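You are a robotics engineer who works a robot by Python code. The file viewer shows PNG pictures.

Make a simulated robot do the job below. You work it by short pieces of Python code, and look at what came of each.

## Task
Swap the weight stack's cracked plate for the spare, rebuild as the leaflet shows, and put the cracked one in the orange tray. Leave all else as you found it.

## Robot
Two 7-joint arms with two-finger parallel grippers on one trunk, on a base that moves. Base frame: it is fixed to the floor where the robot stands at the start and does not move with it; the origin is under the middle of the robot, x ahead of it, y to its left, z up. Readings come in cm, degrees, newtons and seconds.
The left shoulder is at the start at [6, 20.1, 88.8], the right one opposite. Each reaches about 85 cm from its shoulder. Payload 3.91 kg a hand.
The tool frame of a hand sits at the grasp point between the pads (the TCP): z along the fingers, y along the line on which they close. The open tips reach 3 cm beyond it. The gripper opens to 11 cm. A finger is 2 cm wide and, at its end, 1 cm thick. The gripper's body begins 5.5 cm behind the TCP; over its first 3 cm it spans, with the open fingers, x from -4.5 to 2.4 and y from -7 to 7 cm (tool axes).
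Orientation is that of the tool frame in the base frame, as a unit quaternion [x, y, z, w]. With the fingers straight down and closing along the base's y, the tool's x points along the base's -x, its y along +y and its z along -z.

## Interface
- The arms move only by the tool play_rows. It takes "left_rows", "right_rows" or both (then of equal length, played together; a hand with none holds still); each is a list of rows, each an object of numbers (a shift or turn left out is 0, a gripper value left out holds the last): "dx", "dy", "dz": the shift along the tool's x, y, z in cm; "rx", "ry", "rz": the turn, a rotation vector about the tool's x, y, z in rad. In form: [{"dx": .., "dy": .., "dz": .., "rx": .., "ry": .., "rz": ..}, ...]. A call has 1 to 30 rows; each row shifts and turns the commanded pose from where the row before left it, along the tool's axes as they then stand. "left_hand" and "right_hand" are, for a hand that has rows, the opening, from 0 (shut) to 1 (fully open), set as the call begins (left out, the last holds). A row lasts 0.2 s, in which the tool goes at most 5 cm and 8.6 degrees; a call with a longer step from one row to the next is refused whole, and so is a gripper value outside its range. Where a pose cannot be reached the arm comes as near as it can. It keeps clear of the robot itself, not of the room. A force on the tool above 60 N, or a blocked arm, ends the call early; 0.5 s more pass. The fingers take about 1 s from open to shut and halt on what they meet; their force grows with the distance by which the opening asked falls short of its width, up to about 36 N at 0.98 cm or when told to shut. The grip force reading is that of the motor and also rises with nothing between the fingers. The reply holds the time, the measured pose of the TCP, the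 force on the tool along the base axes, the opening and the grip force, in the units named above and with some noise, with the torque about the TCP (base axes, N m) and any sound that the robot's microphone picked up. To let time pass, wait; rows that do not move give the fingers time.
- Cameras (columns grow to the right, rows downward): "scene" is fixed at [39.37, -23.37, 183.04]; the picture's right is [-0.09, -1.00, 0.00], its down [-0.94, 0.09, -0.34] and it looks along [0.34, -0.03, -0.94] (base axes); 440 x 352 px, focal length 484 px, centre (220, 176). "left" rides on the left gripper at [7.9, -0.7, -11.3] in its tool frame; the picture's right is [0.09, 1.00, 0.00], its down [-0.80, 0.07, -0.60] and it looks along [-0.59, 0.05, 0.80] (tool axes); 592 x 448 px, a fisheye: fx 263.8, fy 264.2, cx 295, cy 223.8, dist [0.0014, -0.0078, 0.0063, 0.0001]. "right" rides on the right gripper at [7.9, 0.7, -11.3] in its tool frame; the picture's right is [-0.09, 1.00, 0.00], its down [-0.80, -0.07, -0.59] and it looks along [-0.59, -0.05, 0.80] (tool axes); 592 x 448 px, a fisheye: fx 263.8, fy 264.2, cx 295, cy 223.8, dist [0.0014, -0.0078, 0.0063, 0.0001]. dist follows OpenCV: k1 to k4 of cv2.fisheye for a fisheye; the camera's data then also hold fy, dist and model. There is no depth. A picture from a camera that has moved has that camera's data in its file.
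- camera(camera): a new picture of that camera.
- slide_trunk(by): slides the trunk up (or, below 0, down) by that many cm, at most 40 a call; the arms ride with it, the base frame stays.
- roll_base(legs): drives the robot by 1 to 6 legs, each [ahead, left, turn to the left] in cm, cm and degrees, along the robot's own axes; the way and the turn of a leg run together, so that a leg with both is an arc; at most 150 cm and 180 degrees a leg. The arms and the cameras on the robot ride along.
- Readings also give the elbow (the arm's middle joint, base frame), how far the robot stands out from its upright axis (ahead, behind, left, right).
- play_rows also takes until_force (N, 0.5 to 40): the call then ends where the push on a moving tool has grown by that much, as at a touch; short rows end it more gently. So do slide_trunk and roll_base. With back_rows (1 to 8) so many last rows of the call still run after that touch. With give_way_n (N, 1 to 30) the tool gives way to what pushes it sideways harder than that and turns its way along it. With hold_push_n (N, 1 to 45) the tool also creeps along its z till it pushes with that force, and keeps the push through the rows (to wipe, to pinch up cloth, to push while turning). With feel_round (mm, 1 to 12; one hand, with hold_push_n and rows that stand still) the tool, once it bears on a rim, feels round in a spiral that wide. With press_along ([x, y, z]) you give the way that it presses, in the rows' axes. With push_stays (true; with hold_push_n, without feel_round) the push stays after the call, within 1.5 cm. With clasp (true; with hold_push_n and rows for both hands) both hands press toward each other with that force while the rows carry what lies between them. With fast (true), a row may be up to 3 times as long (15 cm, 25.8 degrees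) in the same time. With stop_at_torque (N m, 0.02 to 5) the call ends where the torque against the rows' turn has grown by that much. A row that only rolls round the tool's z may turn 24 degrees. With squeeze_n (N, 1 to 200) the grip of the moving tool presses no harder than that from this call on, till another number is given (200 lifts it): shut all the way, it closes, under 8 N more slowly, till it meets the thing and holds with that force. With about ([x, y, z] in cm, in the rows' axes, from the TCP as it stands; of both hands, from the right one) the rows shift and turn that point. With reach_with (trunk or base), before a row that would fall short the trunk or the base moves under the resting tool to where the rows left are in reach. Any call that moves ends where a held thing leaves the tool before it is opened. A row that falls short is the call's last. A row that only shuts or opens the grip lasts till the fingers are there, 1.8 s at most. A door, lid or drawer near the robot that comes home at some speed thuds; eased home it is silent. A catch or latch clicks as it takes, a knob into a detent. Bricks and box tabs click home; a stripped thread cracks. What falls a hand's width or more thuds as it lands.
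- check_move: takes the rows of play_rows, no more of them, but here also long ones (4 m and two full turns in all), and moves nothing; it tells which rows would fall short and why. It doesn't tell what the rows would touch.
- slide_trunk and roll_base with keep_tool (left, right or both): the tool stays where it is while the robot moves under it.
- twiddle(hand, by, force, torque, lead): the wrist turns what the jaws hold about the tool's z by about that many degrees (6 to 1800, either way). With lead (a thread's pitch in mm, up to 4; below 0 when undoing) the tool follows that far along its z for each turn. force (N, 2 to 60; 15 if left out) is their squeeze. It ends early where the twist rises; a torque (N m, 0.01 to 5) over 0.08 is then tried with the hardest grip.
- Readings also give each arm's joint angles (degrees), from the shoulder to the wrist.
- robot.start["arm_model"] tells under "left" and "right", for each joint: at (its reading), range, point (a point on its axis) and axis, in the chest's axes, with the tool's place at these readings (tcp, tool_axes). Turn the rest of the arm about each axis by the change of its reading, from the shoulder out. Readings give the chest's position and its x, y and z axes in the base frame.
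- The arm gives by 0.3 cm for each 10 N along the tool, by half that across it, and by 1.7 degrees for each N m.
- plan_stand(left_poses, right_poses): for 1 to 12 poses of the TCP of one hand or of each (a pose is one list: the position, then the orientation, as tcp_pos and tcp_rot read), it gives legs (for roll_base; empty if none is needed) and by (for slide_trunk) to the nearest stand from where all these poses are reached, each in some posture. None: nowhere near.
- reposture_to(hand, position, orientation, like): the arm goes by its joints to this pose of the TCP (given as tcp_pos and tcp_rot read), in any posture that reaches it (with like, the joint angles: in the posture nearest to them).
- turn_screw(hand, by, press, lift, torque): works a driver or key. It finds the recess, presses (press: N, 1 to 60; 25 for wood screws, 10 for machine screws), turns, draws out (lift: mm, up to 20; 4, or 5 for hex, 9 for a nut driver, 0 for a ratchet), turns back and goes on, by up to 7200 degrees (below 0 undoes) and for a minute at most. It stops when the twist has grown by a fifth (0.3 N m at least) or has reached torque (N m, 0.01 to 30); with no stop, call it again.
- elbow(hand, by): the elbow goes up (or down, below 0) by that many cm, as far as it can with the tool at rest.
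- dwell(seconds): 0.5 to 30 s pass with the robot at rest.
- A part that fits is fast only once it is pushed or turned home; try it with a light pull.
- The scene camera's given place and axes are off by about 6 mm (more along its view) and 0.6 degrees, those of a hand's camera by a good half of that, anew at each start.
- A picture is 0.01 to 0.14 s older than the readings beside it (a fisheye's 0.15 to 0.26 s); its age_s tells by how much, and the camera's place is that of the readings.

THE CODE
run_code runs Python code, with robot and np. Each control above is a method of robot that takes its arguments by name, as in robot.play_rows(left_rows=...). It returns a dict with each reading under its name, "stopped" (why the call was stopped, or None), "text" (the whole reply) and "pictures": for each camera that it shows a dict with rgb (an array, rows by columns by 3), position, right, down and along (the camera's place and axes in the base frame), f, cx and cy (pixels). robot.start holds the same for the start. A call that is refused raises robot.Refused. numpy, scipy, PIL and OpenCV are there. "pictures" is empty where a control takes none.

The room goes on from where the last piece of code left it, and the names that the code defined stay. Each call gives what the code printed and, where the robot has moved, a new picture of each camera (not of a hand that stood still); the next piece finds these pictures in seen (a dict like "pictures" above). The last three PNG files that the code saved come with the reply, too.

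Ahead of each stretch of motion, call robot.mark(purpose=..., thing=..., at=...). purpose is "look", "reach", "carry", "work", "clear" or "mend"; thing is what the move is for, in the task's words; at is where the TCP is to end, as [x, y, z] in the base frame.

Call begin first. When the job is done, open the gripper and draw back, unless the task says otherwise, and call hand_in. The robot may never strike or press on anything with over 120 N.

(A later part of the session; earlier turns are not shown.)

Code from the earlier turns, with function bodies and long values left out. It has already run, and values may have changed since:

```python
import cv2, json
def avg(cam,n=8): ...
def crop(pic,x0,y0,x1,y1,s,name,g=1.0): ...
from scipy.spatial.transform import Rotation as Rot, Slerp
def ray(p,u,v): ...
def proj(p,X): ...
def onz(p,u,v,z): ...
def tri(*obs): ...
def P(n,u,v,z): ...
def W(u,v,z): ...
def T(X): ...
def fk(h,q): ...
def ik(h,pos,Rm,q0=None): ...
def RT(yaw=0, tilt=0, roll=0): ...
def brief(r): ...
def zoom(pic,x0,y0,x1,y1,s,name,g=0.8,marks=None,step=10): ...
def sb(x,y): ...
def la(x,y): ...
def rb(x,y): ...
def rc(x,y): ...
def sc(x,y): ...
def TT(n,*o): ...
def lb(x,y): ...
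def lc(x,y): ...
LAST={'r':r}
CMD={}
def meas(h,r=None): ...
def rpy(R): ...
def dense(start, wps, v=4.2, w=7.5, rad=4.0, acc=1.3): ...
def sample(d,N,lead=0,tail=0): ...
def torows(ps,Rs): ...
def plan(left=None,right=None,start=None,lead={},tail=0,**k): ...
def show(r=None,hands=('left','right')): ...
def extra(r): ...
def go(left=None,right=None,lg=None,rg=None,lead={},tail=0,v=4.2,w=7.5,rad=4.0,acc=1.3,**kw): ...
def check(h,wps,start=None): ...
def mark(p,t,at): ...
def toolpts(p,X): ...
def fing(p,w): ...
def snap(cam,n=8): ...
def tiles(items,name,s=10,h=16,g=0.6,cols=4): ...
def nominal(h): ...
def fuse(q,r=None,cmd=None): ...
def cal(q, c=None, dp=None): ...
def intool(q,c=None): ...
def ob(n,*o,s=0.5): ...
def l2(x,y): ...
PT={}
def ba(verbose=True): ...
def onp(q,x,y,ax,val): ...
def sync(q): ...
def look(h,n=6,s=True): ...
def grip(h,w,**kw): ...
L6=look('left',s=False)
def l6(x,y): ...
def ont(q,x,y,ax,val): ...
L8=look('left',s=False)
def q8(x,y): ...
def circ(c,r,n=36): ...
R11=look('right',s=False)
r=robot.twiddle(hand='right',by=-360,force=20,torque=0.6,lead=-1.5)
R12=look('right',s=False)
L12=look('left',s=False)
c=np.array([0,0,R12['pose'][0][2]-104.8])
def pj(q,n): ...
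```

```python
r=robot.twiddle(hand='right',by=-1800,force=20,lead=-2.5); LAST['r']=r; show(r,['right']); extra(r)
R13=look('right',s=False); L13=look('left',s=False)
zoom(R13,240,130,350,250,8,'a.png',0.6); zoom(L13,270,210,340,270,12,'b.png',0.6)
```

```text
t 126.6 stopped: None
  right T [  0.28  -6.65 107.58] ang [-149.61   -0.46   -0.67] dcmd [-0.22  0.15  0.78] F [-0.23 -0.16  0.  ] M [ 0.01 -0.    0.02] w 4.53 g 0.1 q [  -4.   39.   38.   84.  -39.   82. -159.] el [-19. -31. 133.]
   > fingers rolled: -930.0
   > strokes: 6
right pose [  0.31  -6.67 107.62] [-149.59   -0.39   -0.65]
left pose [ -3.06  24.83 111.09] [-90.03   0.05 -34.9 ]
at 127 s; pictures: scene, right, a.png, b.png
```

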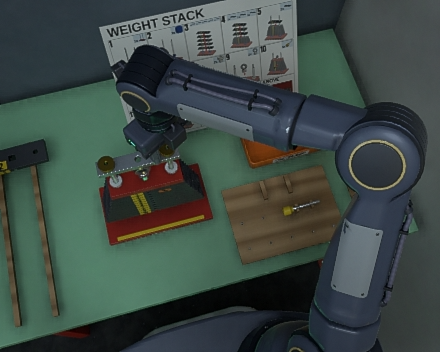

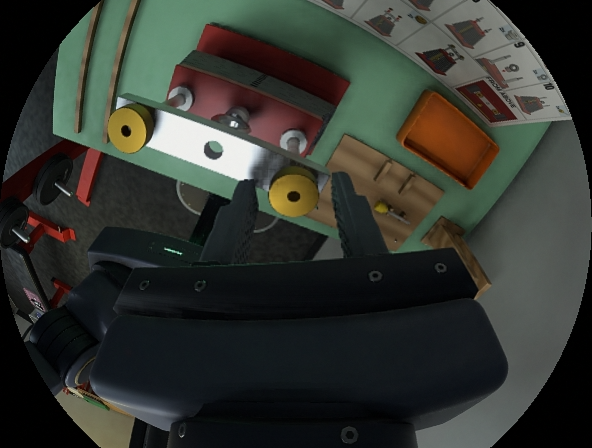

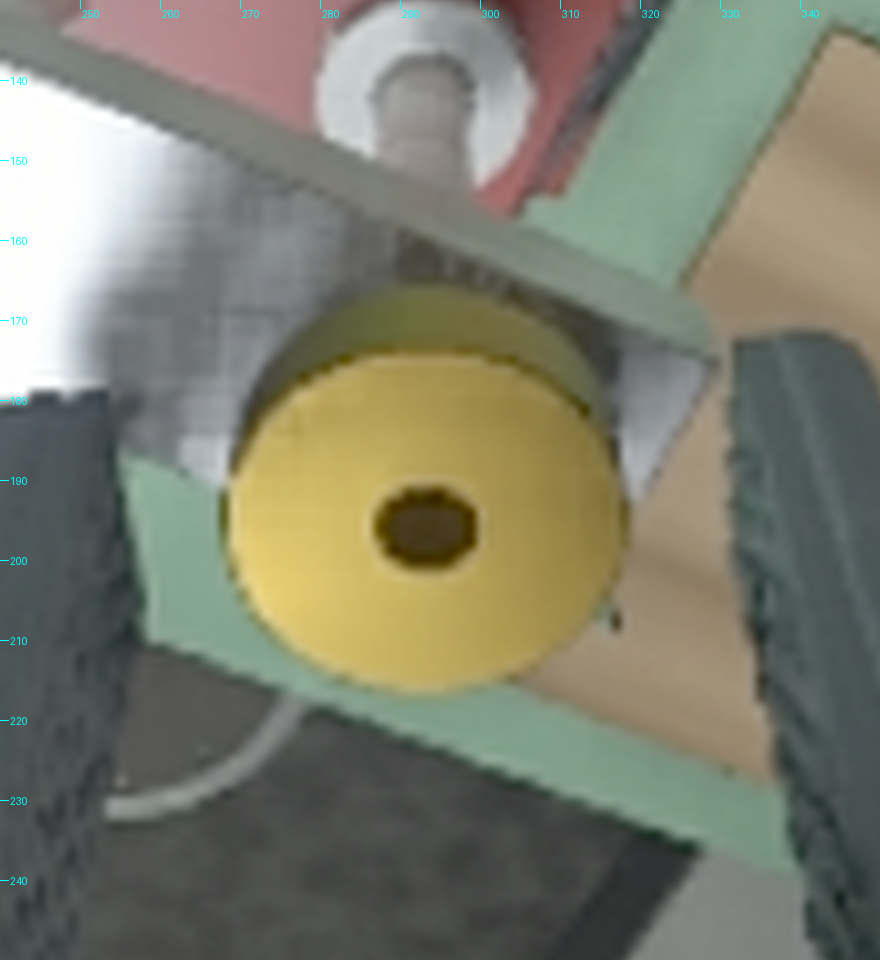

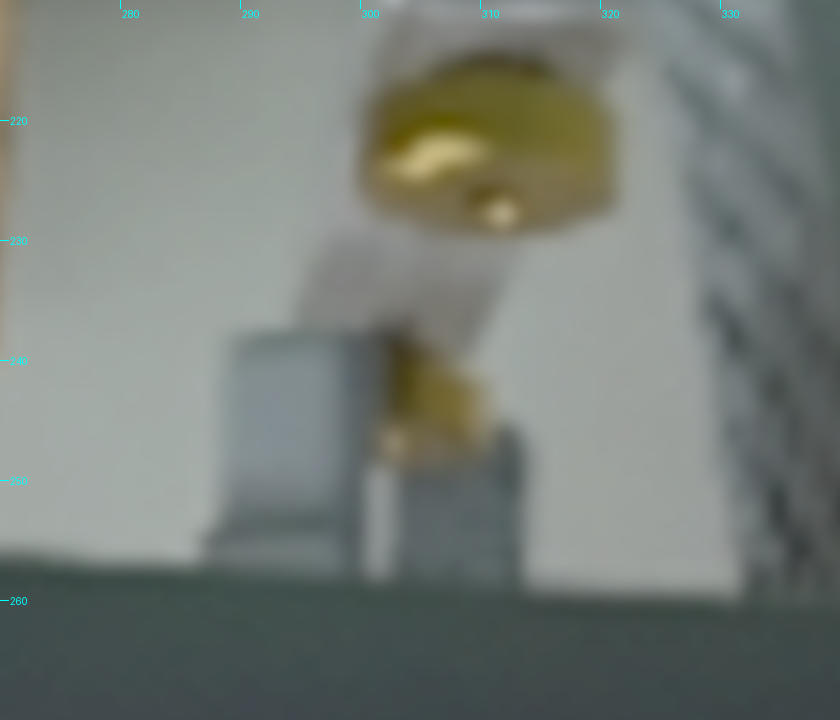

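```python
print(r['text'])
print('nut now',onp(R13,293.2,196.0,0,0.37), 'barhole',onp(R13,213.5,149.5,2,103.45))
r=robot.twiddle(hand='right',by=-1800,force=20,lead=-1.2); LAST['r']=r; show(r,['right']); extra(r)
R14=look('right',s=False); L14=look('left',s=False)
zoom(R14,240,130,350,250,8,'a.png',0.6); zoom(L14,270,210,340,270,12,'b.png',0.6)
```

```text
time: 126.6
left_tcp_pos: [65.09, 12.14, 111.07]
left_tcp_rot: [0.616, 0.729, -0.193, 0.229]
left_contact_force: [0.1, 0.8, 0.7]
left_mean force: [-0.18, 0.21, -0.35]
left_wrist_torque: [-0.03, 0.02, -0.01]
left_width: 3.74
left_gripper_force: 0.0
left_joint angles: [-2.5, 15.4, -24.0, 88.9, -159.8, -82.8, 65.3]
left_elbow: [36.43, 10.8, 138.7]
right_tcp_pos: [73.68, -18.26, 107.58]
right_tcp_rot: [0.94, 0.342, -0.005, 0.005]
right_contact_force: [-0.2, -0.2, 0.0]
right_mean force: [0.04, 0.2, -0.57]
right_wrist_torque: [0.01, 0.0, 0.02]
right_width: 4.53
right_gripper_force: 0.1
right_joint angles: [-4.3, 38.9, 38.4, 84.0, -39.2, 81.7, -159.4]
right_elbow: [58.55, -45.33, 133.42]
trunk travel left (down, up): [-52.2, 6.8]
robot x, y, heading: [27.16, -22.0, 9.6]
stands out: [56.5, 28.7, 45.5, 35.3]
chest position: [27.21, -22.13, 107.79]
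chest axes: [[0.9859, 0.1673, -0.0019], [-0.1673, 0.9859, -0.0006], [0.0018, 0.0009, 1.0]]
fingers rolled: -930.0
strokes: 6
nut now [  0.37  -6.64 105.53] barhole [  0.27  -1.27 103.45]
t 169.9 stopped: it has come off its thread and is still held
  right T [  0.34  -6.66 108.16] ang [-149.36   -0.21   -0.74] dcmd [-0.16  0.14  1.36] F [ 0.22  0.67 -0.6 ] M [-0.01 -0.01  0.  ] w 2.93 g 17.7 q [  -6.   38.   37.   84.  -38.   82. -161.] el [-20. -30. 133.]
   > fingers rolled: -540.0
   > strokes: 4
   > stopped: it has come off its thread and is still held
right pose [  0.3   -6.66 108.24] [-149.28   -0.14   -0.66]
left pose [ -3.06  24.83 111.1 ] [-90.03   0.05 -34.9 ]
at 170 s; pictures: scene, right, a.png, b.png
```

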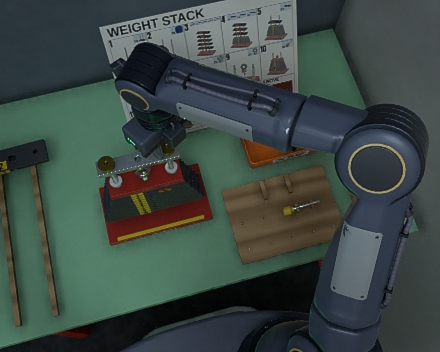

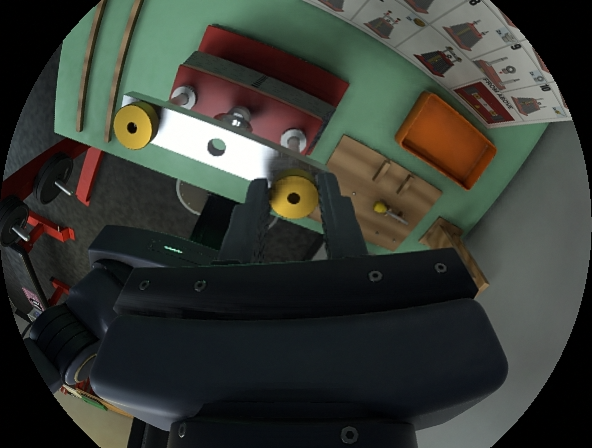

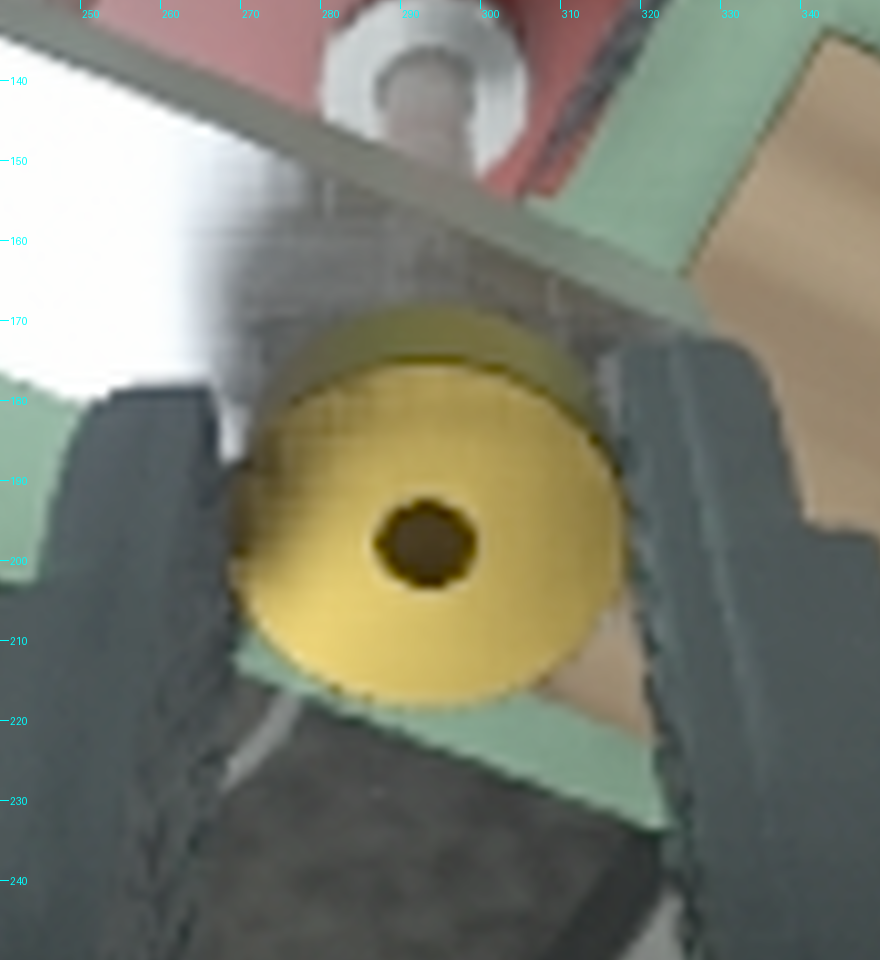

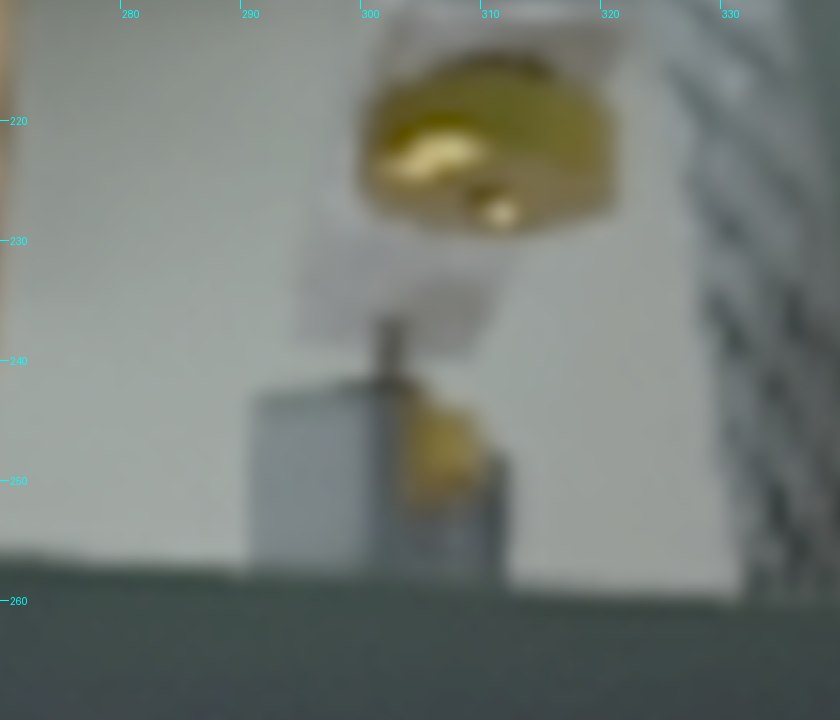

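```python
CMD['right']=(np.array([0.32,-6.66,108.2]),R14['pose'][1])
NUTOFF={'R':CMD['right']}
p0=CMD['right'][0]
wp=[(p0+[0,0,3.0],None,1.5,1.5),((-7,-18,108),RT(150)),((-9.6,-23.5,92),RT(90)),((-9.6,-24.1,82.5),RT(90))]
check('right',wp)
mark('carry','right thumb nut',(-9.6,-24.1,80.2))
go(right=wp,rad=6)
R15=look('right',s=False)
zoom(R15,220,110,400,250,6,'a.png',0.7,proj(cal(R15),[PT['peg7'],PT['peg6']]))
```

```text
every row is in reach
rows 23
t 174.9 stopped: None
  right T [ -9.6  -24.1   82.63] ang [89.89  0.09  0.07] dcmd [-0.    0.    0.13] F [0.02 0.71 0.2 ] M [ 0.02 -0.    0.01] w 2.91 g 35.1 q [  2.  40.  -4. 123. -51.  23. -46.] el [-19. -32. 132.]
   > right joints allow a turn about the tool's z of: [330.0, -140.0]
right pose [ -9.63 -24.03  82.6 ] [89.98  0.14  0.09]
at 175 s; pictures: scene, right, a.png
```

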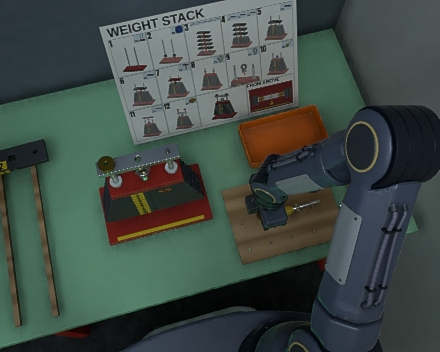

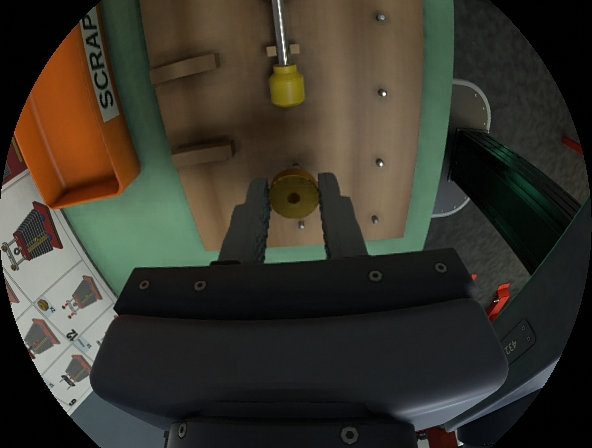

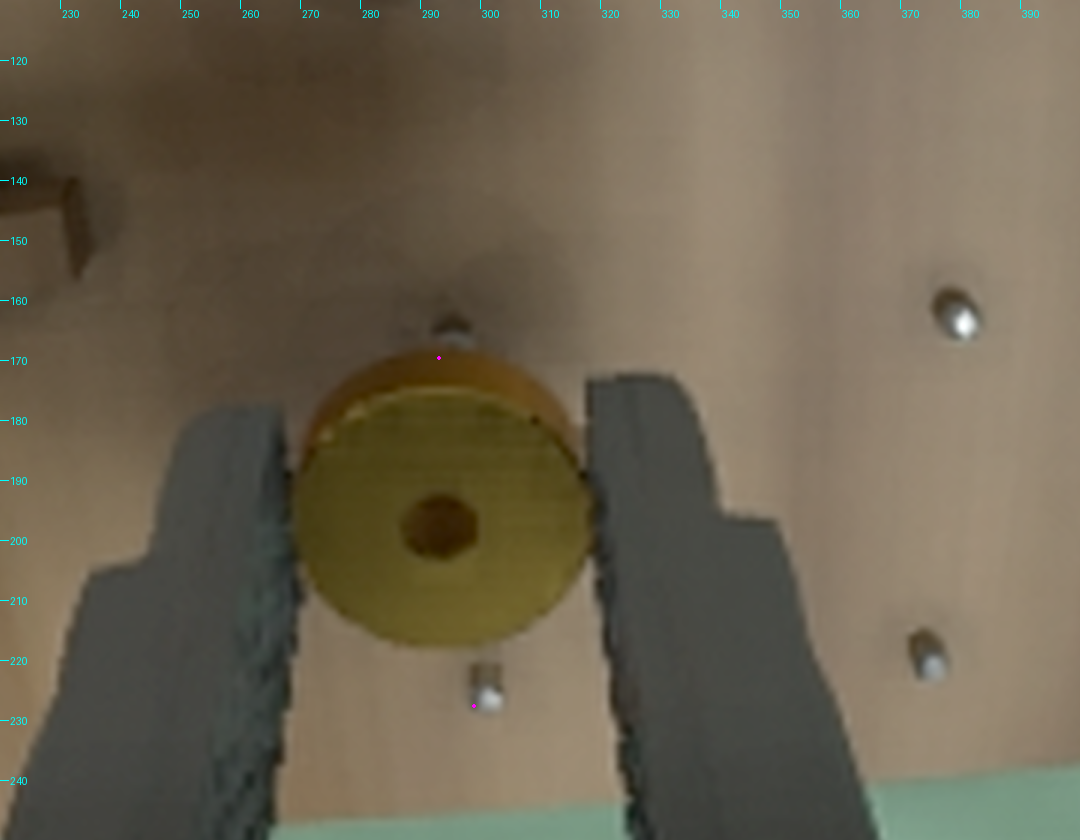

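```python
for n,x,y in [('peg7',303.2,112.6),('peg2',170.0,109.5),('peg3',195.7,164.0),('peg5',223.6,217.8)]: ob(n,(L8,x,y),s=0.6)
for n,x,y in [('peg7',301.6,57.2),('peg2',201.7,55.5),('peg3',214.4,108.3),('peg5',231.7,172.3)]: ob(n,(L6,x,y),s=0.6)
for n,x,y in [('peg6',300.9,224.6),('peg1',374.6,219.0),('peg2',379.4,162.2),('peg7',295.4,166.8)]: ob(n,(R15,x,y),s=0.4)
ba(['nutR','nutL','barhole','peg1','peg2','peg3','peg5','peg6','peg7','spareH'])
print(cal(R15)['tp'][0])
tiles([(R15,*pj(R15,n),[pj(R15,n)]) for n in ('peg7','peg6','peg1','peg2','peg3')],'a.png',s=12,h=12)
```

```text
left [[1.5, 0.6], [1.4, -0.5], [-0.8, -0.6], [-0.8, 0.9], [-0.1, 0.0], [0.1, -0.1], [0.0, 0.1], [-0.1, -0.0]]
right [[0.1, -0.3], [0.4, 0.6], [0.0, 0.2], [-0.6, -0.2], [-0.1, 0.0], [0.0, -0.0], [0.1, 0.0], [-0.1, -0.0]]
nutR [  0.37  -6.81 104.8 ] [0.3 0.3 0.3 0.4 0.6 0.2]
nutL [  0.31   4.19 104.96] [0.3 0.5 0.4 0.3 0.5 0.1 0.1]
barhole [  0.33  -1.32 103.45] [0.2 0.3 0.1 0.2 0.3 0.2]
peg6 [ -9.68 -19.23  76.87] [0.5 0.2 0.  0.7 0.4 0.1 0.3 0.1]
peg7 [ -9.69 -24.24  76.88] [0.2 0.3 0.3 0.7 0.5 0.3 0.  0.3 0.  0.1]
peg1 [-15.67 -19.25  76.84] [0.3 0.1 0.2 0.2 0.2 0.1 0.1]
peg2 [-15.64 -24.23  76.89] [0.5 0.2 0.2 0.4 0.2 0.1 0. ]
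peg3 [-15.67 -29.2   76.86] [0.2 0.2 0.  0.1 0.1]
peg5 [-15.72 -39.16  76.8 ] [0.2 0.3 0.2 0.2 0.2]
spareH [19.68 23.29 78.16] [0.7 0.4 0.  0.2 0.2 0.1]
{'left': array([-0.1 ,  0.08,  0.23, -0.1 , -0.42,  0.05]), 'right': array([-0.11,  0.06,  0.31, -0.08, -0.06,  0.01]), 'scene': array([-0.71, -0.35,  0.83, -0.47, -0.16, -0.34])} [ 0.96  2.4   4.48 -6.32  2.42  2.45 -6.34]
[[-0.0, -0.0, -0.0, 0.0, 0.0, 0.0], [-0.02, -0.05, -0.01, -0.0, -0.03, 0.03], [-0.04, 0.02, -0.0, 0.0, 0.03, 0.02], [0.06, 0.02, -0.05, -0.02, -0.01, -0.01], [0.02, -0.02, 0.04, -0.04, -0.01, 0.03], [-0.0, 0.01, 0.05, 0.0, 0.02, -0.02], [0.01, -0.07, 0.01, -0.04, 0.03, 0.02], [-0.09, -0.03, -0.04, -0.01, 0.03, -0.05], [0.07, 0.04, 0.03, 0.01, -0.01, 0.0], [-0.03, 0.09, -0.02, -0.01, 0.01, -0.0], [0.03, 0.0, -0.03, 0.01, -0.01, 0.0]]
[ -9.57 -23.99  82.64]
at 175 s; pictures: a.png
```

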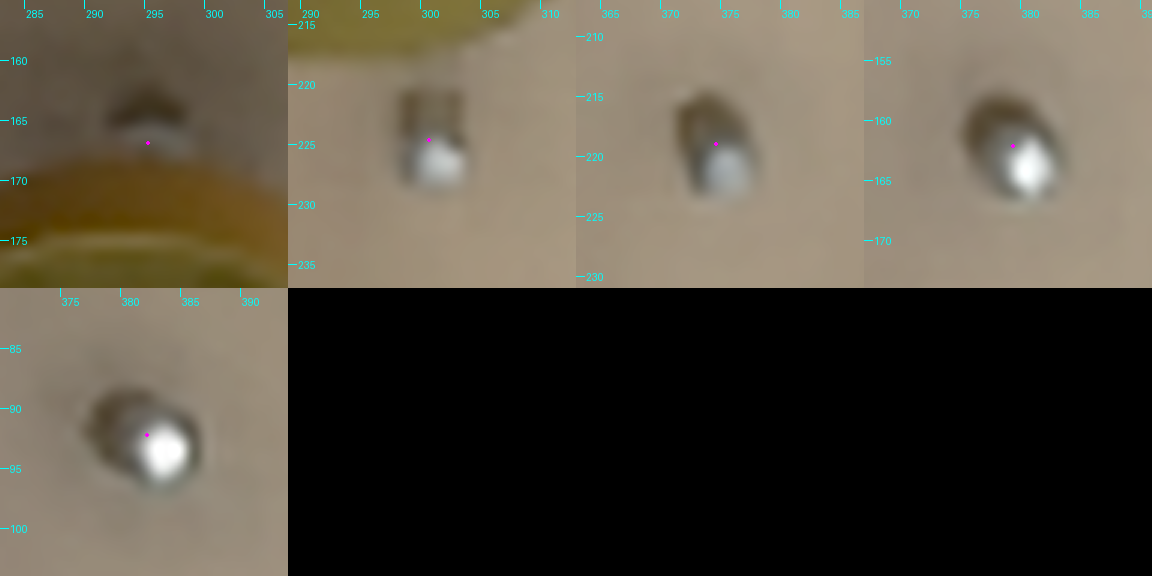

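```python
go(right=[((-9.70,-24.28,81.1),RT(90),1.0)],acc=0.5)
R16=look('right',s=False)
def blob(q,n,h=7,thr=28):
    # centre of a small thing that differs from its background
    c=pj(q,n); x0,y0=int(round(c[0]))-h,int(round(c[1]))-h; a=q['rgb'][y0:y0+2*h+1,x0:x0+2*h+1].astype(float)
    bg=np.median(np.r_[a[0],a[-1],a[:,0],a[:,-1]],0); m=(np.linalg.norm(a-bg,axis=2)>thr).astype(np.uint8)
    pts=np.argwhere(m)[:,::-1].astype(np.int32); M=cv2.moments(cv2.convexHull(pts)); return np.array([x0+M['m10']/M['m00'],y0+M['m01']/M['m00']])
def offs(q,names,**k):
    out=[]
    for n in names:
        try:
            b=blob(q,n,**k); X=onp(q,*b,2,PT[n][2]); out.append(X-PT[n]); print(n,b,pj(q,n),X-PT[n])
        except Exception as e: print(n,'fail',e)
    d=np.mean(out,0); print('true tcp',cal(q)['tp'][0]-d); return cal(q)['tp'][0]-d
offs(R15,['peg6','peg1','peg2','peg3']); offs(R16,['peg6','peg1','peg2','peg3'])
tiles([(R16,*pj(R16,n),[pj(R16,n)]) for n in ('peg6','peg1','peg2','peg3')],'a.png',s=12,h=12)
```

```text
rows 4
t 176.0 stopped: None
  right T [ -9.57 -24.18  81.08] ang [89.97  0.09  0.07] dcmd [ 0.13  0.1  -0.02] F [ 0.18 -0.74 -0.6 ] M [-0.02  0.01 -0.05] w 2.91 g 34.8 q [  1.  43.  -6. 123. -53.  20. -45.] el [-17. -32. 131.]
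   > right joints allow a turn about the tool's z of: [330.0, -140.0]
right pose [ -9.58 -24.16  81.12] [89.98  0.14  0.09]
peg6 [299.62 222.62] [300.79 224.69] [ 0.08 -0.21  0.  ]
peg1 [374.33 218.99] [374.66 218.98] [ 0.03 -0.    0.  ]
peg2 [378.94 161.91] [379.41 162.17] [ 0.04 -0.02  0.  ]
peg3 [381.27  92.  ] [382.24  92.28] [ 0.07 -0.02  0.  ]
true tcp [ -9.62 -23.93  82.64]
peg6 [301.06 238.38] [301.19 238.57] [ 0.01 -0.02  0.  ]
peg1 [378.56 232.76] [378.99 232.29] [0.03 0.04 0.  ]
peg2 [385.16 174.49] [385.33 173.66] [0.01 0.06 0.  ]
peg3 [389.03  99.92] [389.7   98.93] [0.04 0.06 0.  ]
true tcp [ -9.6  -24.19  81.12]
at 176 s; pictures: scene, right, a.png
```

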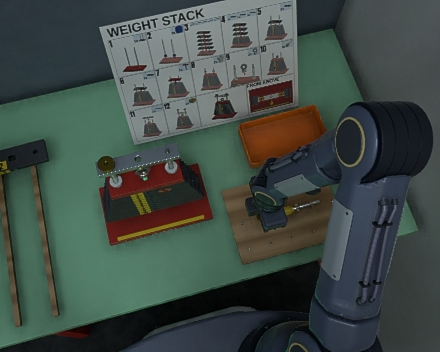

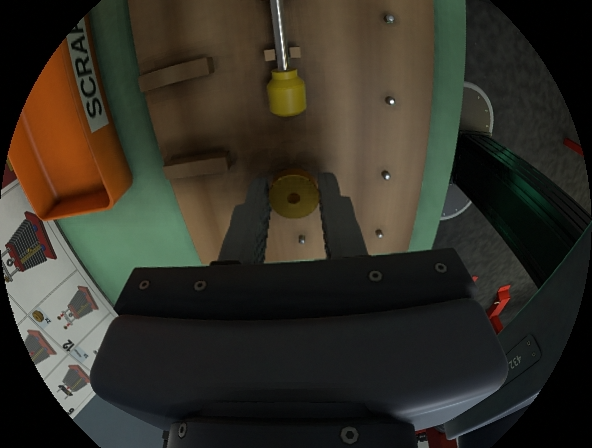

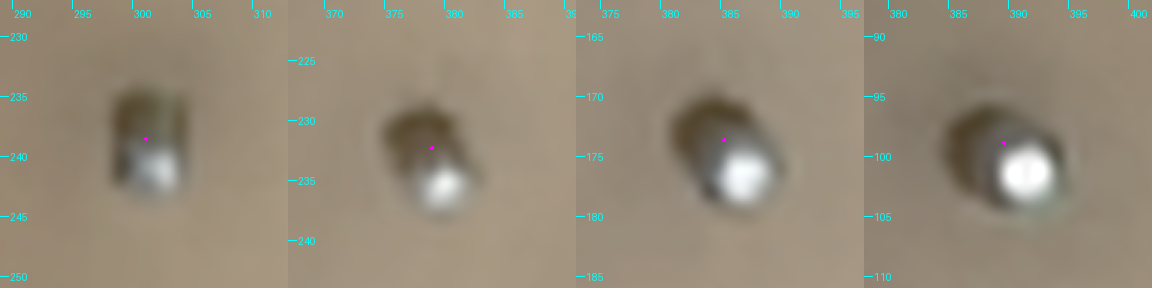

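```python
go(right=[((-9.79,-24.32,80.9),RT(90),0.25,0.1),((-9.79,-24.32,79.7),RT(90),0.25)],acc=0.2,until_force=3)
R17=look('right',s=False); offs(R17,['peg6','peg1','peg2','peg3'])
zoom(R17,240,130,350,250,8,'a.png',0.6)
```

```text
rows 7
t 177.7 stopped: stopped in row 6 (right hand): the force on the tool changed by as much as was asked; the commanded pose now lies on the row's line, as far along as the tool got
  right T [ -9.82 -24.28  80.33] ang [89.97  0.09  0.07] dcmd [0. 0. 0.] F [ 0.51  0.02 -0.2 ] M [-0.02 -0.01  0.01] w 2.91 g 35.0 q [  1.  44.  -7. 123. -54.  18. -44.] el [-17. -31. 130.]
   > right joints allow a turn about the tool's z of: [330.0, -140.0]
   > stopped in row 6 (right hand): the force on the tool changed by as much as was asked; the commanded pose now lies on the row's line, as far along as the tool got
right pose [ -9.8  -24.24  80.36] [89.99  0.11  0.05]
peg6 [299.89 246.02] [298.34 246.38] [-0.12 -0.02  0.  ]
peg1 [379.53 240.04] [378.41 239.81] [-0.09  0.03  0.  ]
peg2 [386.77 180.18] [385.27 180.27] [-0.1 -0.   0. ]
peg3 [391.76 102.86] [390.22 102.73] [-0.09  0.01  0.  ]
true tcp [ -9.7  -24.24  80.36]
at 178 s; pictures: scene, right, a.png
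```

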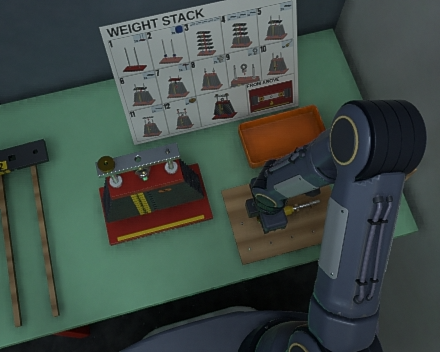

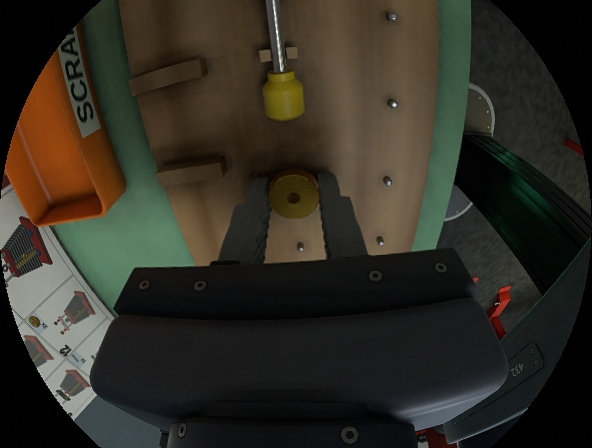

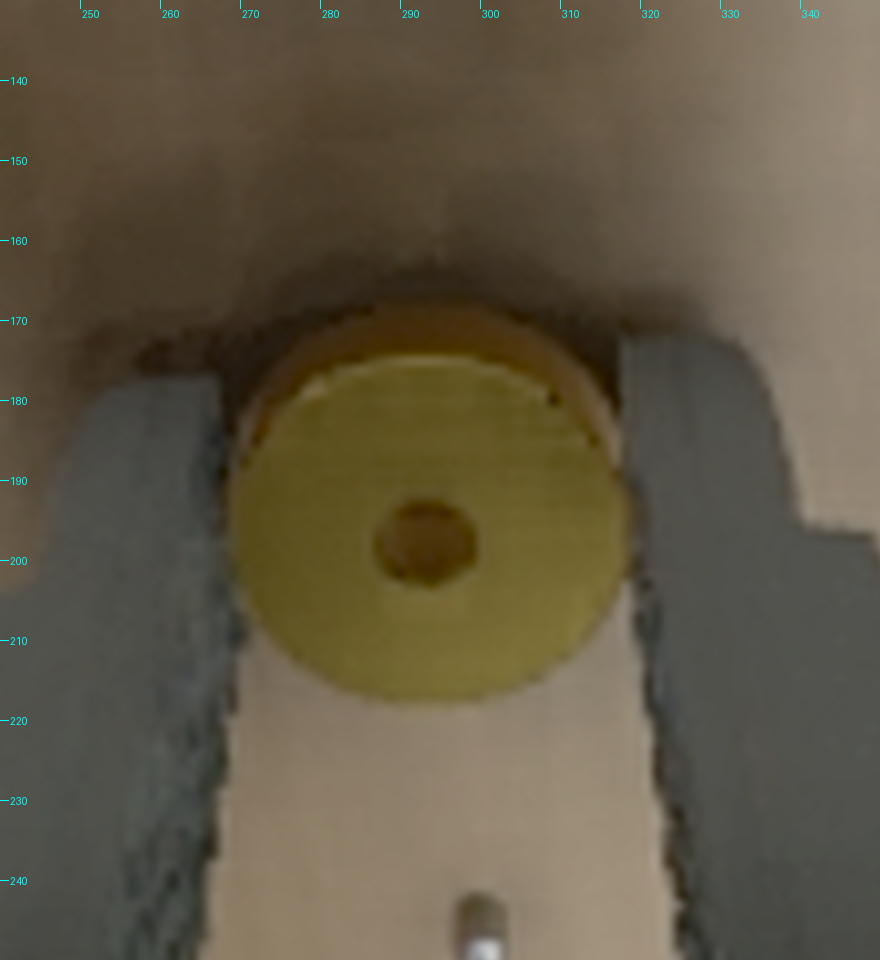

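```python
def go(left=None,right=None,lg=None,rg=None,lead={},tail=0,v=4.2,w=7.5,rad=4.0,acc=1.3,**kw):
    pl=plan(left,right,lead=lead,tail=tail,v=v,w=w,rad=rad,acc=acc); rows={h:torows(*x) for h,x in pl.items()}
    N=len(next(iter(rows.values()))); nc=int(np.ceil(N/30)); cuts=np.linspace(0,N,nc+1).round().astype(int)
    for a,b in zip(cuts[:-1],cuts[1:]):
        args={h+'_rows':x[a:b] for h,x in rows.items()}
        if lg is not None and left: args['left_hand']=lg/11
        if rg is not None and right: args['right_hand']=rg/11
        r=robot.play_rows(**args,**kw); LAST['r']=r
        for h in pl:
            ps,Rs=pl[h]
            if r['stopped']:
                t=np.linspace(a,b,600); pp=np.stack([np.interp(t,np.arange(len(ps)),ps[:,k]) for k in range(3)],1)
                i=np.argmin(np.linalg.norm(pp-meas(h)[0],axis=1)); CMD[h]=(pp[i],Slerp(np.arange(len(ps)),Rot.from_matrix(Rs))(t[i]).as_matrix())
            else: CMD[h]=(ps[b],Rs[b])
        if r['stopped']: break
    print('rows',N); show(r,list(pl)); extra(r); return r
PEG7=np.array([-9.70,-24.24,80.35]); CMD['right']=(PEG7.copy(),RT(90))
mark('clear','right thumb nut',PEG7+[0,0,4])
grip('right',4.5)
R18=look('right',s=False)
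mark('reach','left thumb nut',(0.31,4.19,106.9))
go(right=[(PEG7+[0,0,6],RT(90),2.5,3),((-9,-20,108),RT(70)),((0.31,4.19,113),RT(30)),((0.31,4.19,108.8),RT(30),1.5)],rad=7)
R19=look('right',s=False); L19=look('left',s=False)
zoom(R18,240,130,350,250,6,'a.png',0.6)
zoom(R19,150,100,350,230,6,'b.png',0.6,proj(cal(R19),np.r_[circ(PT['nutL'],1.45),[PT['nutL'],PT['barhole']]])); zoom(L19,270,190,340,270,10,'c.png',0.6)
```

```text
t 178.4 stopped: None
  right T [ -9.7  -24.27  80.24] ang [89.97 -0.07  0.09] dcmd [-0.   -0.03 -0.11] F [-0.21 -0.07  0.3 ] M [0.01 0.02 0.04] w 4.5 g 0.1 q [  1.  44.  -7. 122. -54.  19. -44.] el [-17. -32. 130.]
   > right joints allow a turn about the tool's z of: [330.0, -140.0]
right pose [ -9.71 -24.2   80.31] [90.04 -0.01  0.08]
rows 19
t 182.6 stopped: None
  right T [  0.31   4.18 108.85] ang [30.02  0.07  0.25] dcmd [ 0.   -0.01  0.05] F [-0.33  0.46 -0.3 ] M [-0.01 -0.03  0.01] w 4.5 g 0.0 q [-33.  45.  10.  70. -22.  80.  18.] el [-20. -19. 135.]
   > right joints allow a turn about the tool's z of: [200.0, -210.0]
right pose [  0.31   4.13 108.96] [30.09  0.02  0.22]
left pose [ -3.08  24.87 111.11] [-90.08  -0.   -35.04]
at 183 s; pictures: scene, right, a.png, b.png, c.png
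```

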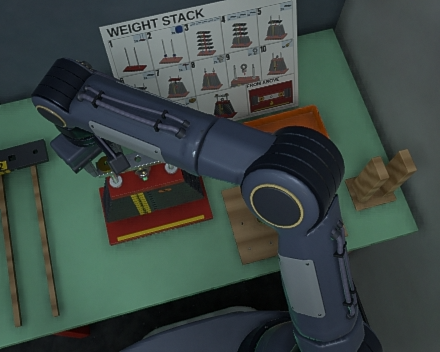

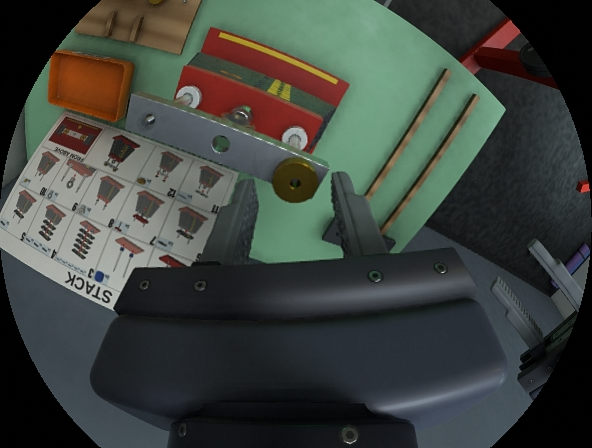

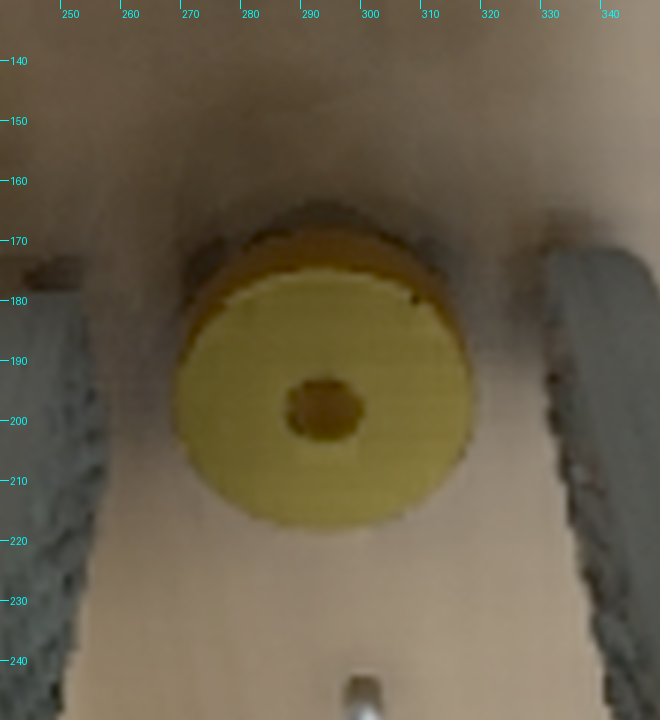

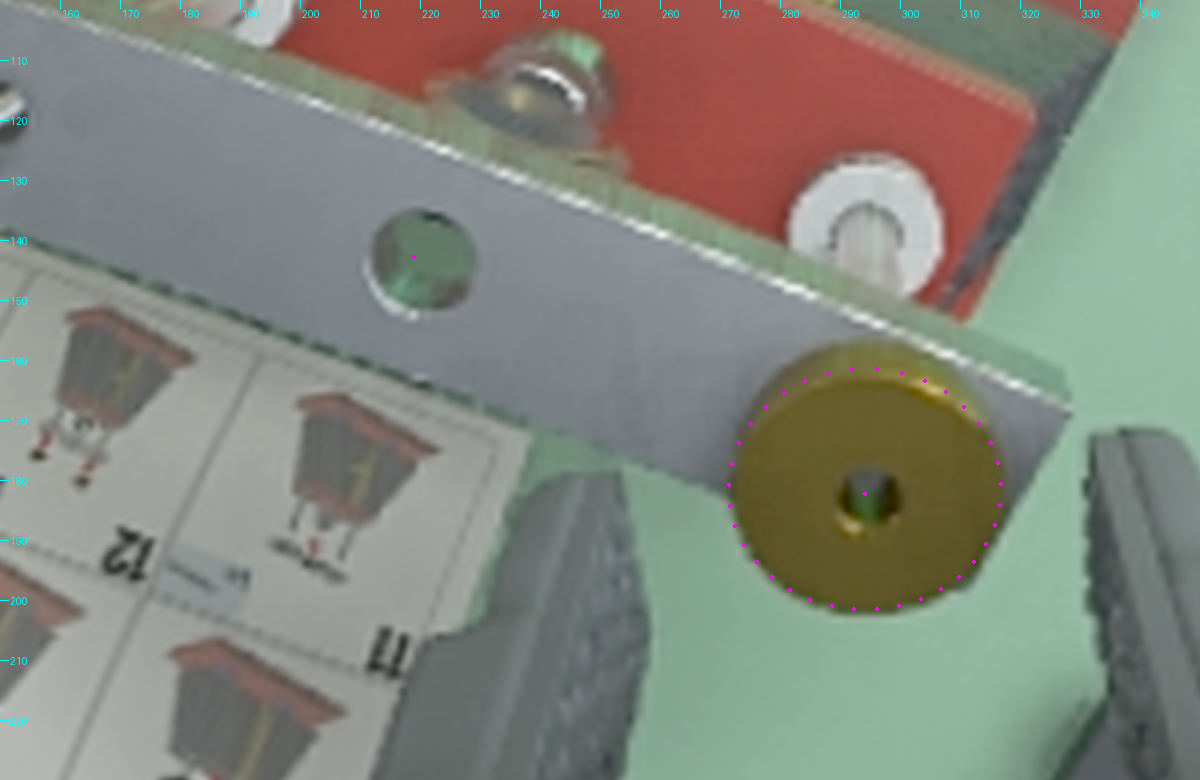

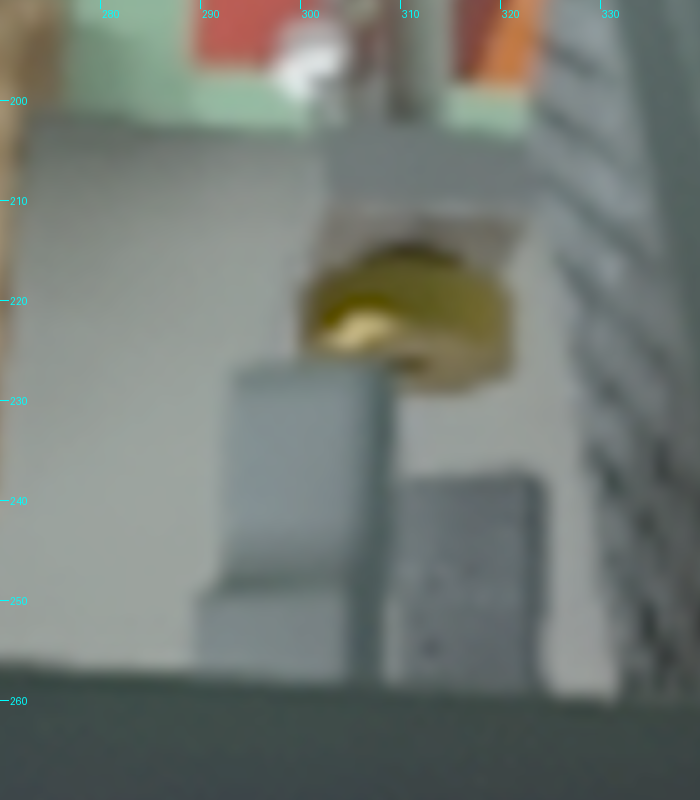

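```python
go(right=[((0.33,4.27,106.85),RT(30),1.0)],acc=0.5)
R20=look('right',s=False)
zoom(R20,240,150,350,250,8,'a.png',0.6,proj(intool(R20),np.r_[circ((0,0,1.95),1.45),[(0,0,1.95)]]))
```

```text
rows 4
t 183.8 stopped: None
  right T [  0.3    4.27 107.08] ang [30.02  0.07  0.25] dcmd [-0.03  0.    0.23] F [ 0.05 -0.31  0.3 ] M [-0.01  0.   -0.04] w 4.5 g 0.2 q [-33.  46.  10.  72. -23.  77.  18.] el [-20. -19. 134.]
   > right joints allow a turn about the tool's z of: [200.0, -210.0]
right pose [  0.32   4.21 107.16] [30.14  0.05  0.26]
at 184 s; pictures: scene, right, a.png
```

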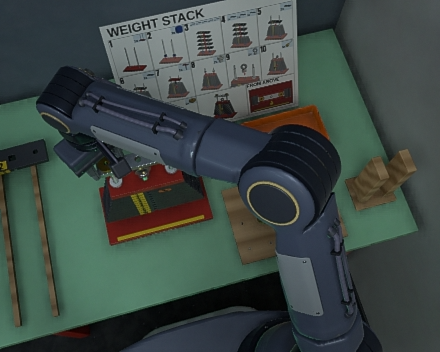

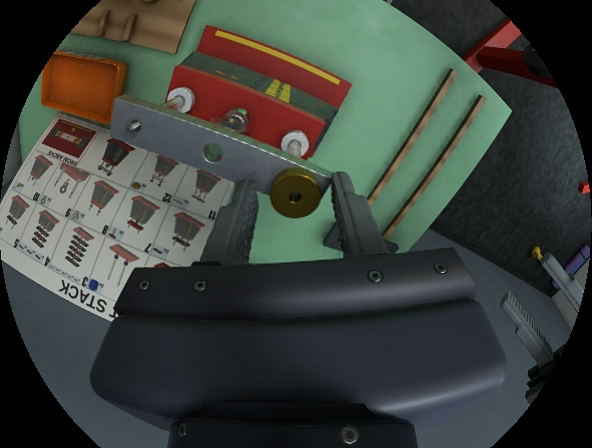

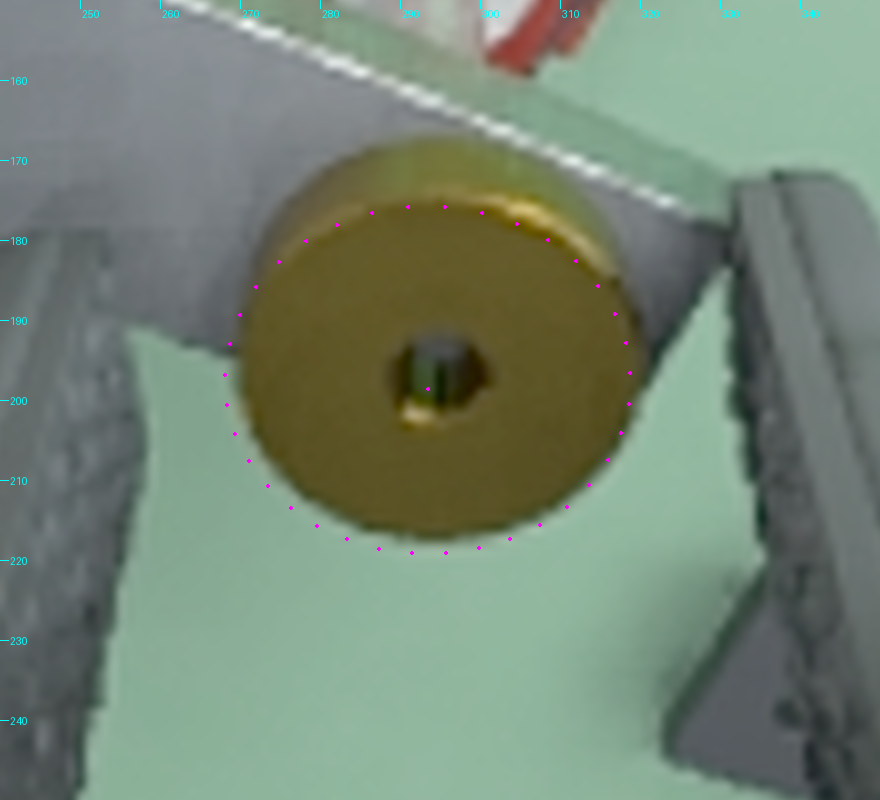

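```python
mark('work','left thumb nut',(0.31,4.2,108.2))
tot=0
for i in range(3):
    r=robot.twiddle(hand='right',by=-1800,force=20,torque=0.6 if i==0 else None,lead=-1.4) if i==0 else robot.twiddle(hand='right',by=-1800,force=20,lead=-1.4)
    LAST['r']=r; show(r,['right']); extra(r)
    q=look('right',s=False)
    if r['stopped']: break
    print('nut top',onp(q,293.3,197,0,0.31))
    zoom(q,240,130,350,250,6,f'c{i}.png',0.6)
    if i==1: break
R21=q; L21=look('left',s=False)
zoom(R21,240,130,350,250,6,'a.png',0.6); zoom(L21,270,190,340,270,10,'b.png',0.6)
```

```text
t 246.5 stopped: None
  right T [  0.31   4.24 107.29] ang [-139.95   -0.03    0.11] dcmd [-0.02 -0.03  0.44] F [-0.45 -0.84  0.1 ] M [-0.02 -0.03  0.01] w 4.51 g 0.2 q [ -18.   51.   38.   72.  -42.   85. -160.] el [-16. -23. 131.]
   > fingers rolled: -910.0
   > strokes: 6
right pose [  0.28   4.27 107.3 ] [-139.89   -0.02    0.05]
nut top [  0.31   4.31 105.25]
t 289.6 stopped: it has come off its thread and is still held
  right T [  0.33   4.13 107.95] ang [-139.65   -0.41   -0.23] dcmd [ 0.   -0.14  1.1 ] F [ 0.44  0.23 -0.2 ] M [-0.   -0.01 -0.01] w 2.92 g 21.1 q [ -19.   50.   37.   70.  -40.   86. -162.] el [-16. -22. 131.]
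   > fingers rolled: -540.0
   > strokes: 4
   > stopped: it has come off its thread and is still held
right pose [  0.28   4.23 107.96] [-139.58   -0.4    -0.21]
left pose [ -3.07  24.87 111.09] [-90.07   0.04 -34.92]
at 290 s; pictures: scene, right, c0.png, a.png, b.png
```

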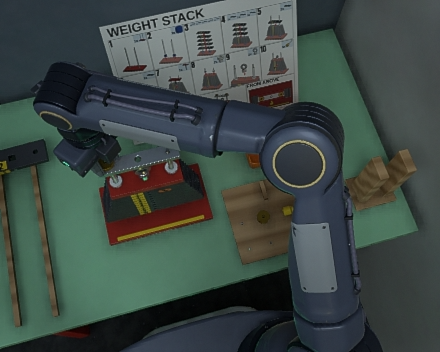

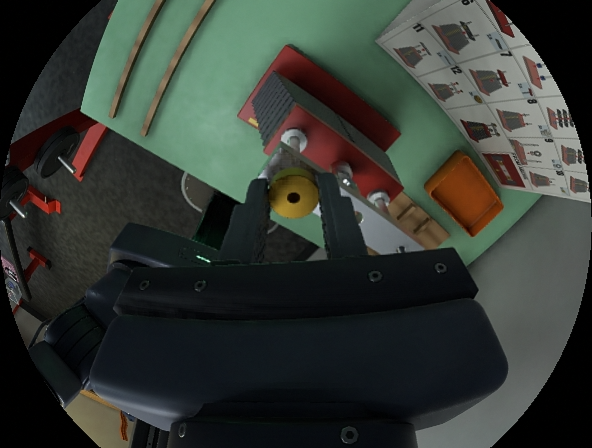

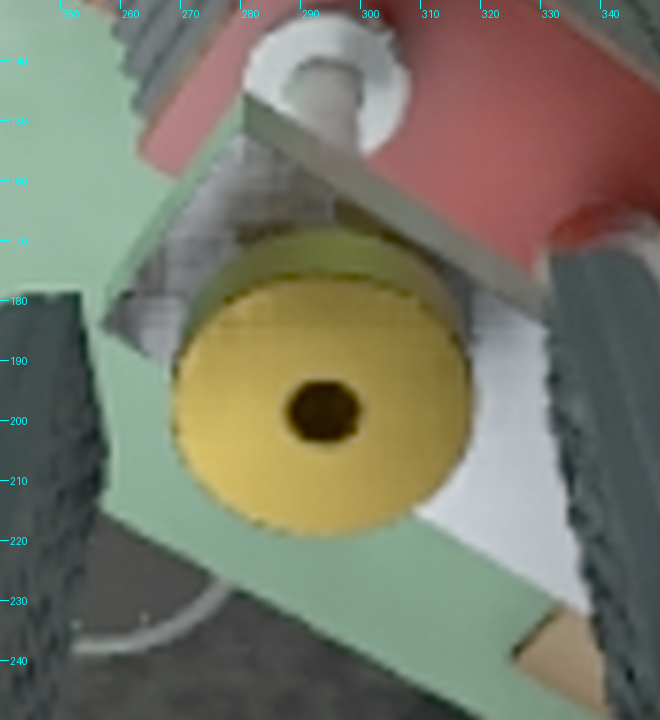

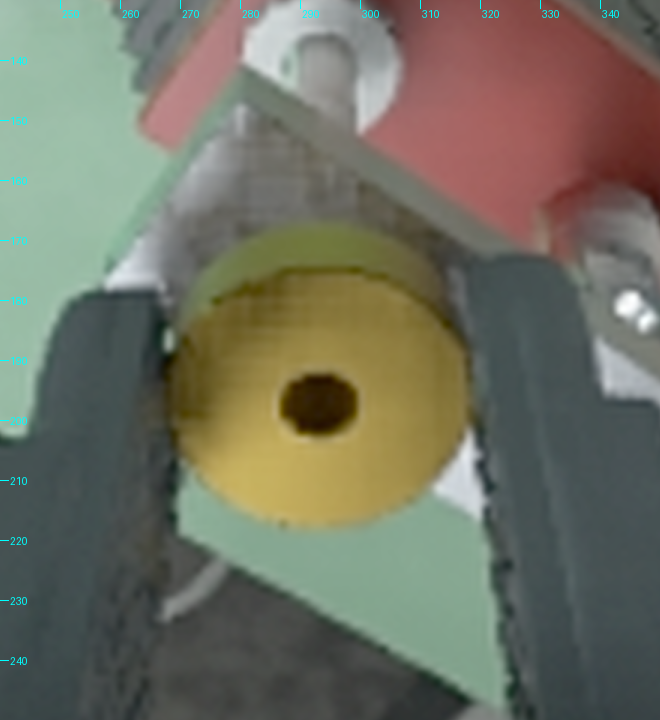

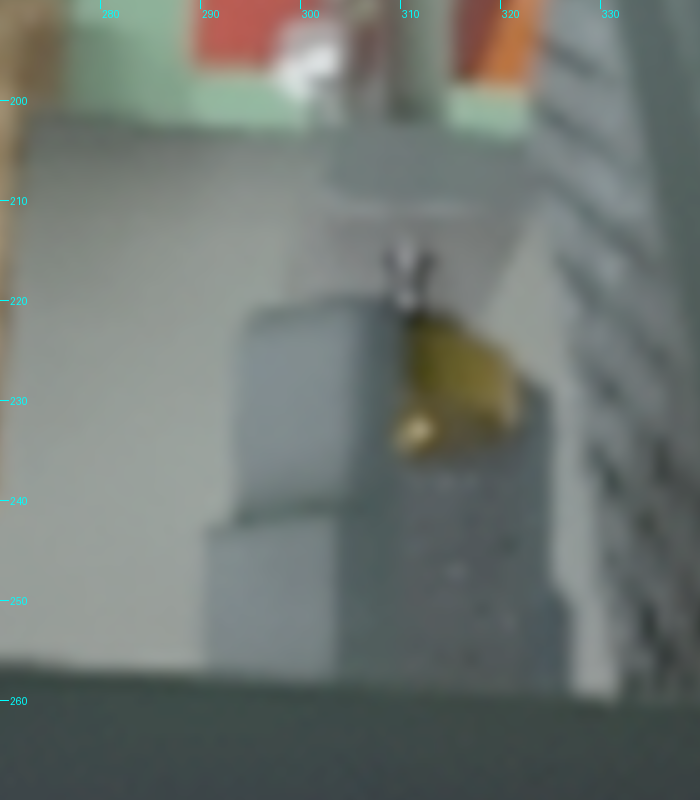

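```python
CMD['right']=(np.array([0.31,4.2,107.95]),R21['pose'][1]); NUTOFF['L']=CMD['right']
p0=CMD['right'][0]
mark('carry','left thumb nut',(-9.68,-19.23,80.3))
go(right=[(p0+[0,0,3.5],None,1.5,1.8),((-8,-16,110),RT(135)),((-9.68,-19.25,92),RT(90)),((-9.68,-19.25,84),RT(90),3),((-9.68,-19.25,81.2),RT(90),1.0)],rad=6)
R22=look('right',s=False); tp_=offs(R22,['peg1','peg2','peg3'])
tiles([(R22,*pj(R22,n),[pj(R22,n)]) for n in ('peg1','peg2','peg3')]+[(R22,293,197)],'a.png',s=12,h=12)
```

```text
rows 27
t 295.3 stopped: None
  right T [ -9.58 -19.31  81.32] ang [90.06 -0.03 -0.32] dcmd [ 0.1  -0.06  0.12] F [ 0.25 -0.35 -0.9 ] M [-0.01  0.05 -0.02] w 2.88 g 35.1 q [ -8.  46.  -6. 122. -50.  20. -38.] el [-16. -28. 131.]
   > right joints allow a turn about the tool's z of: [320.0, -150.0]
right pose [ -9.67 -19.27  81.2 ] [90.13 -0.1  -0.29]
peg1 [383.03 172.48] [383.2  174.58] [ 0.02 -0.16  0.  ]
peg2 [386.77  99.79] [386.99 100.59] [ 0.01 -0.05  0.  ]
peg3 [385.61  19.83] [386.13  18.9 ] [0.03 0.06 0.  ]
true tcp [ -9.7  -19.22  81.2 ]
at 295 s; pictures: scene, right, a.png
```

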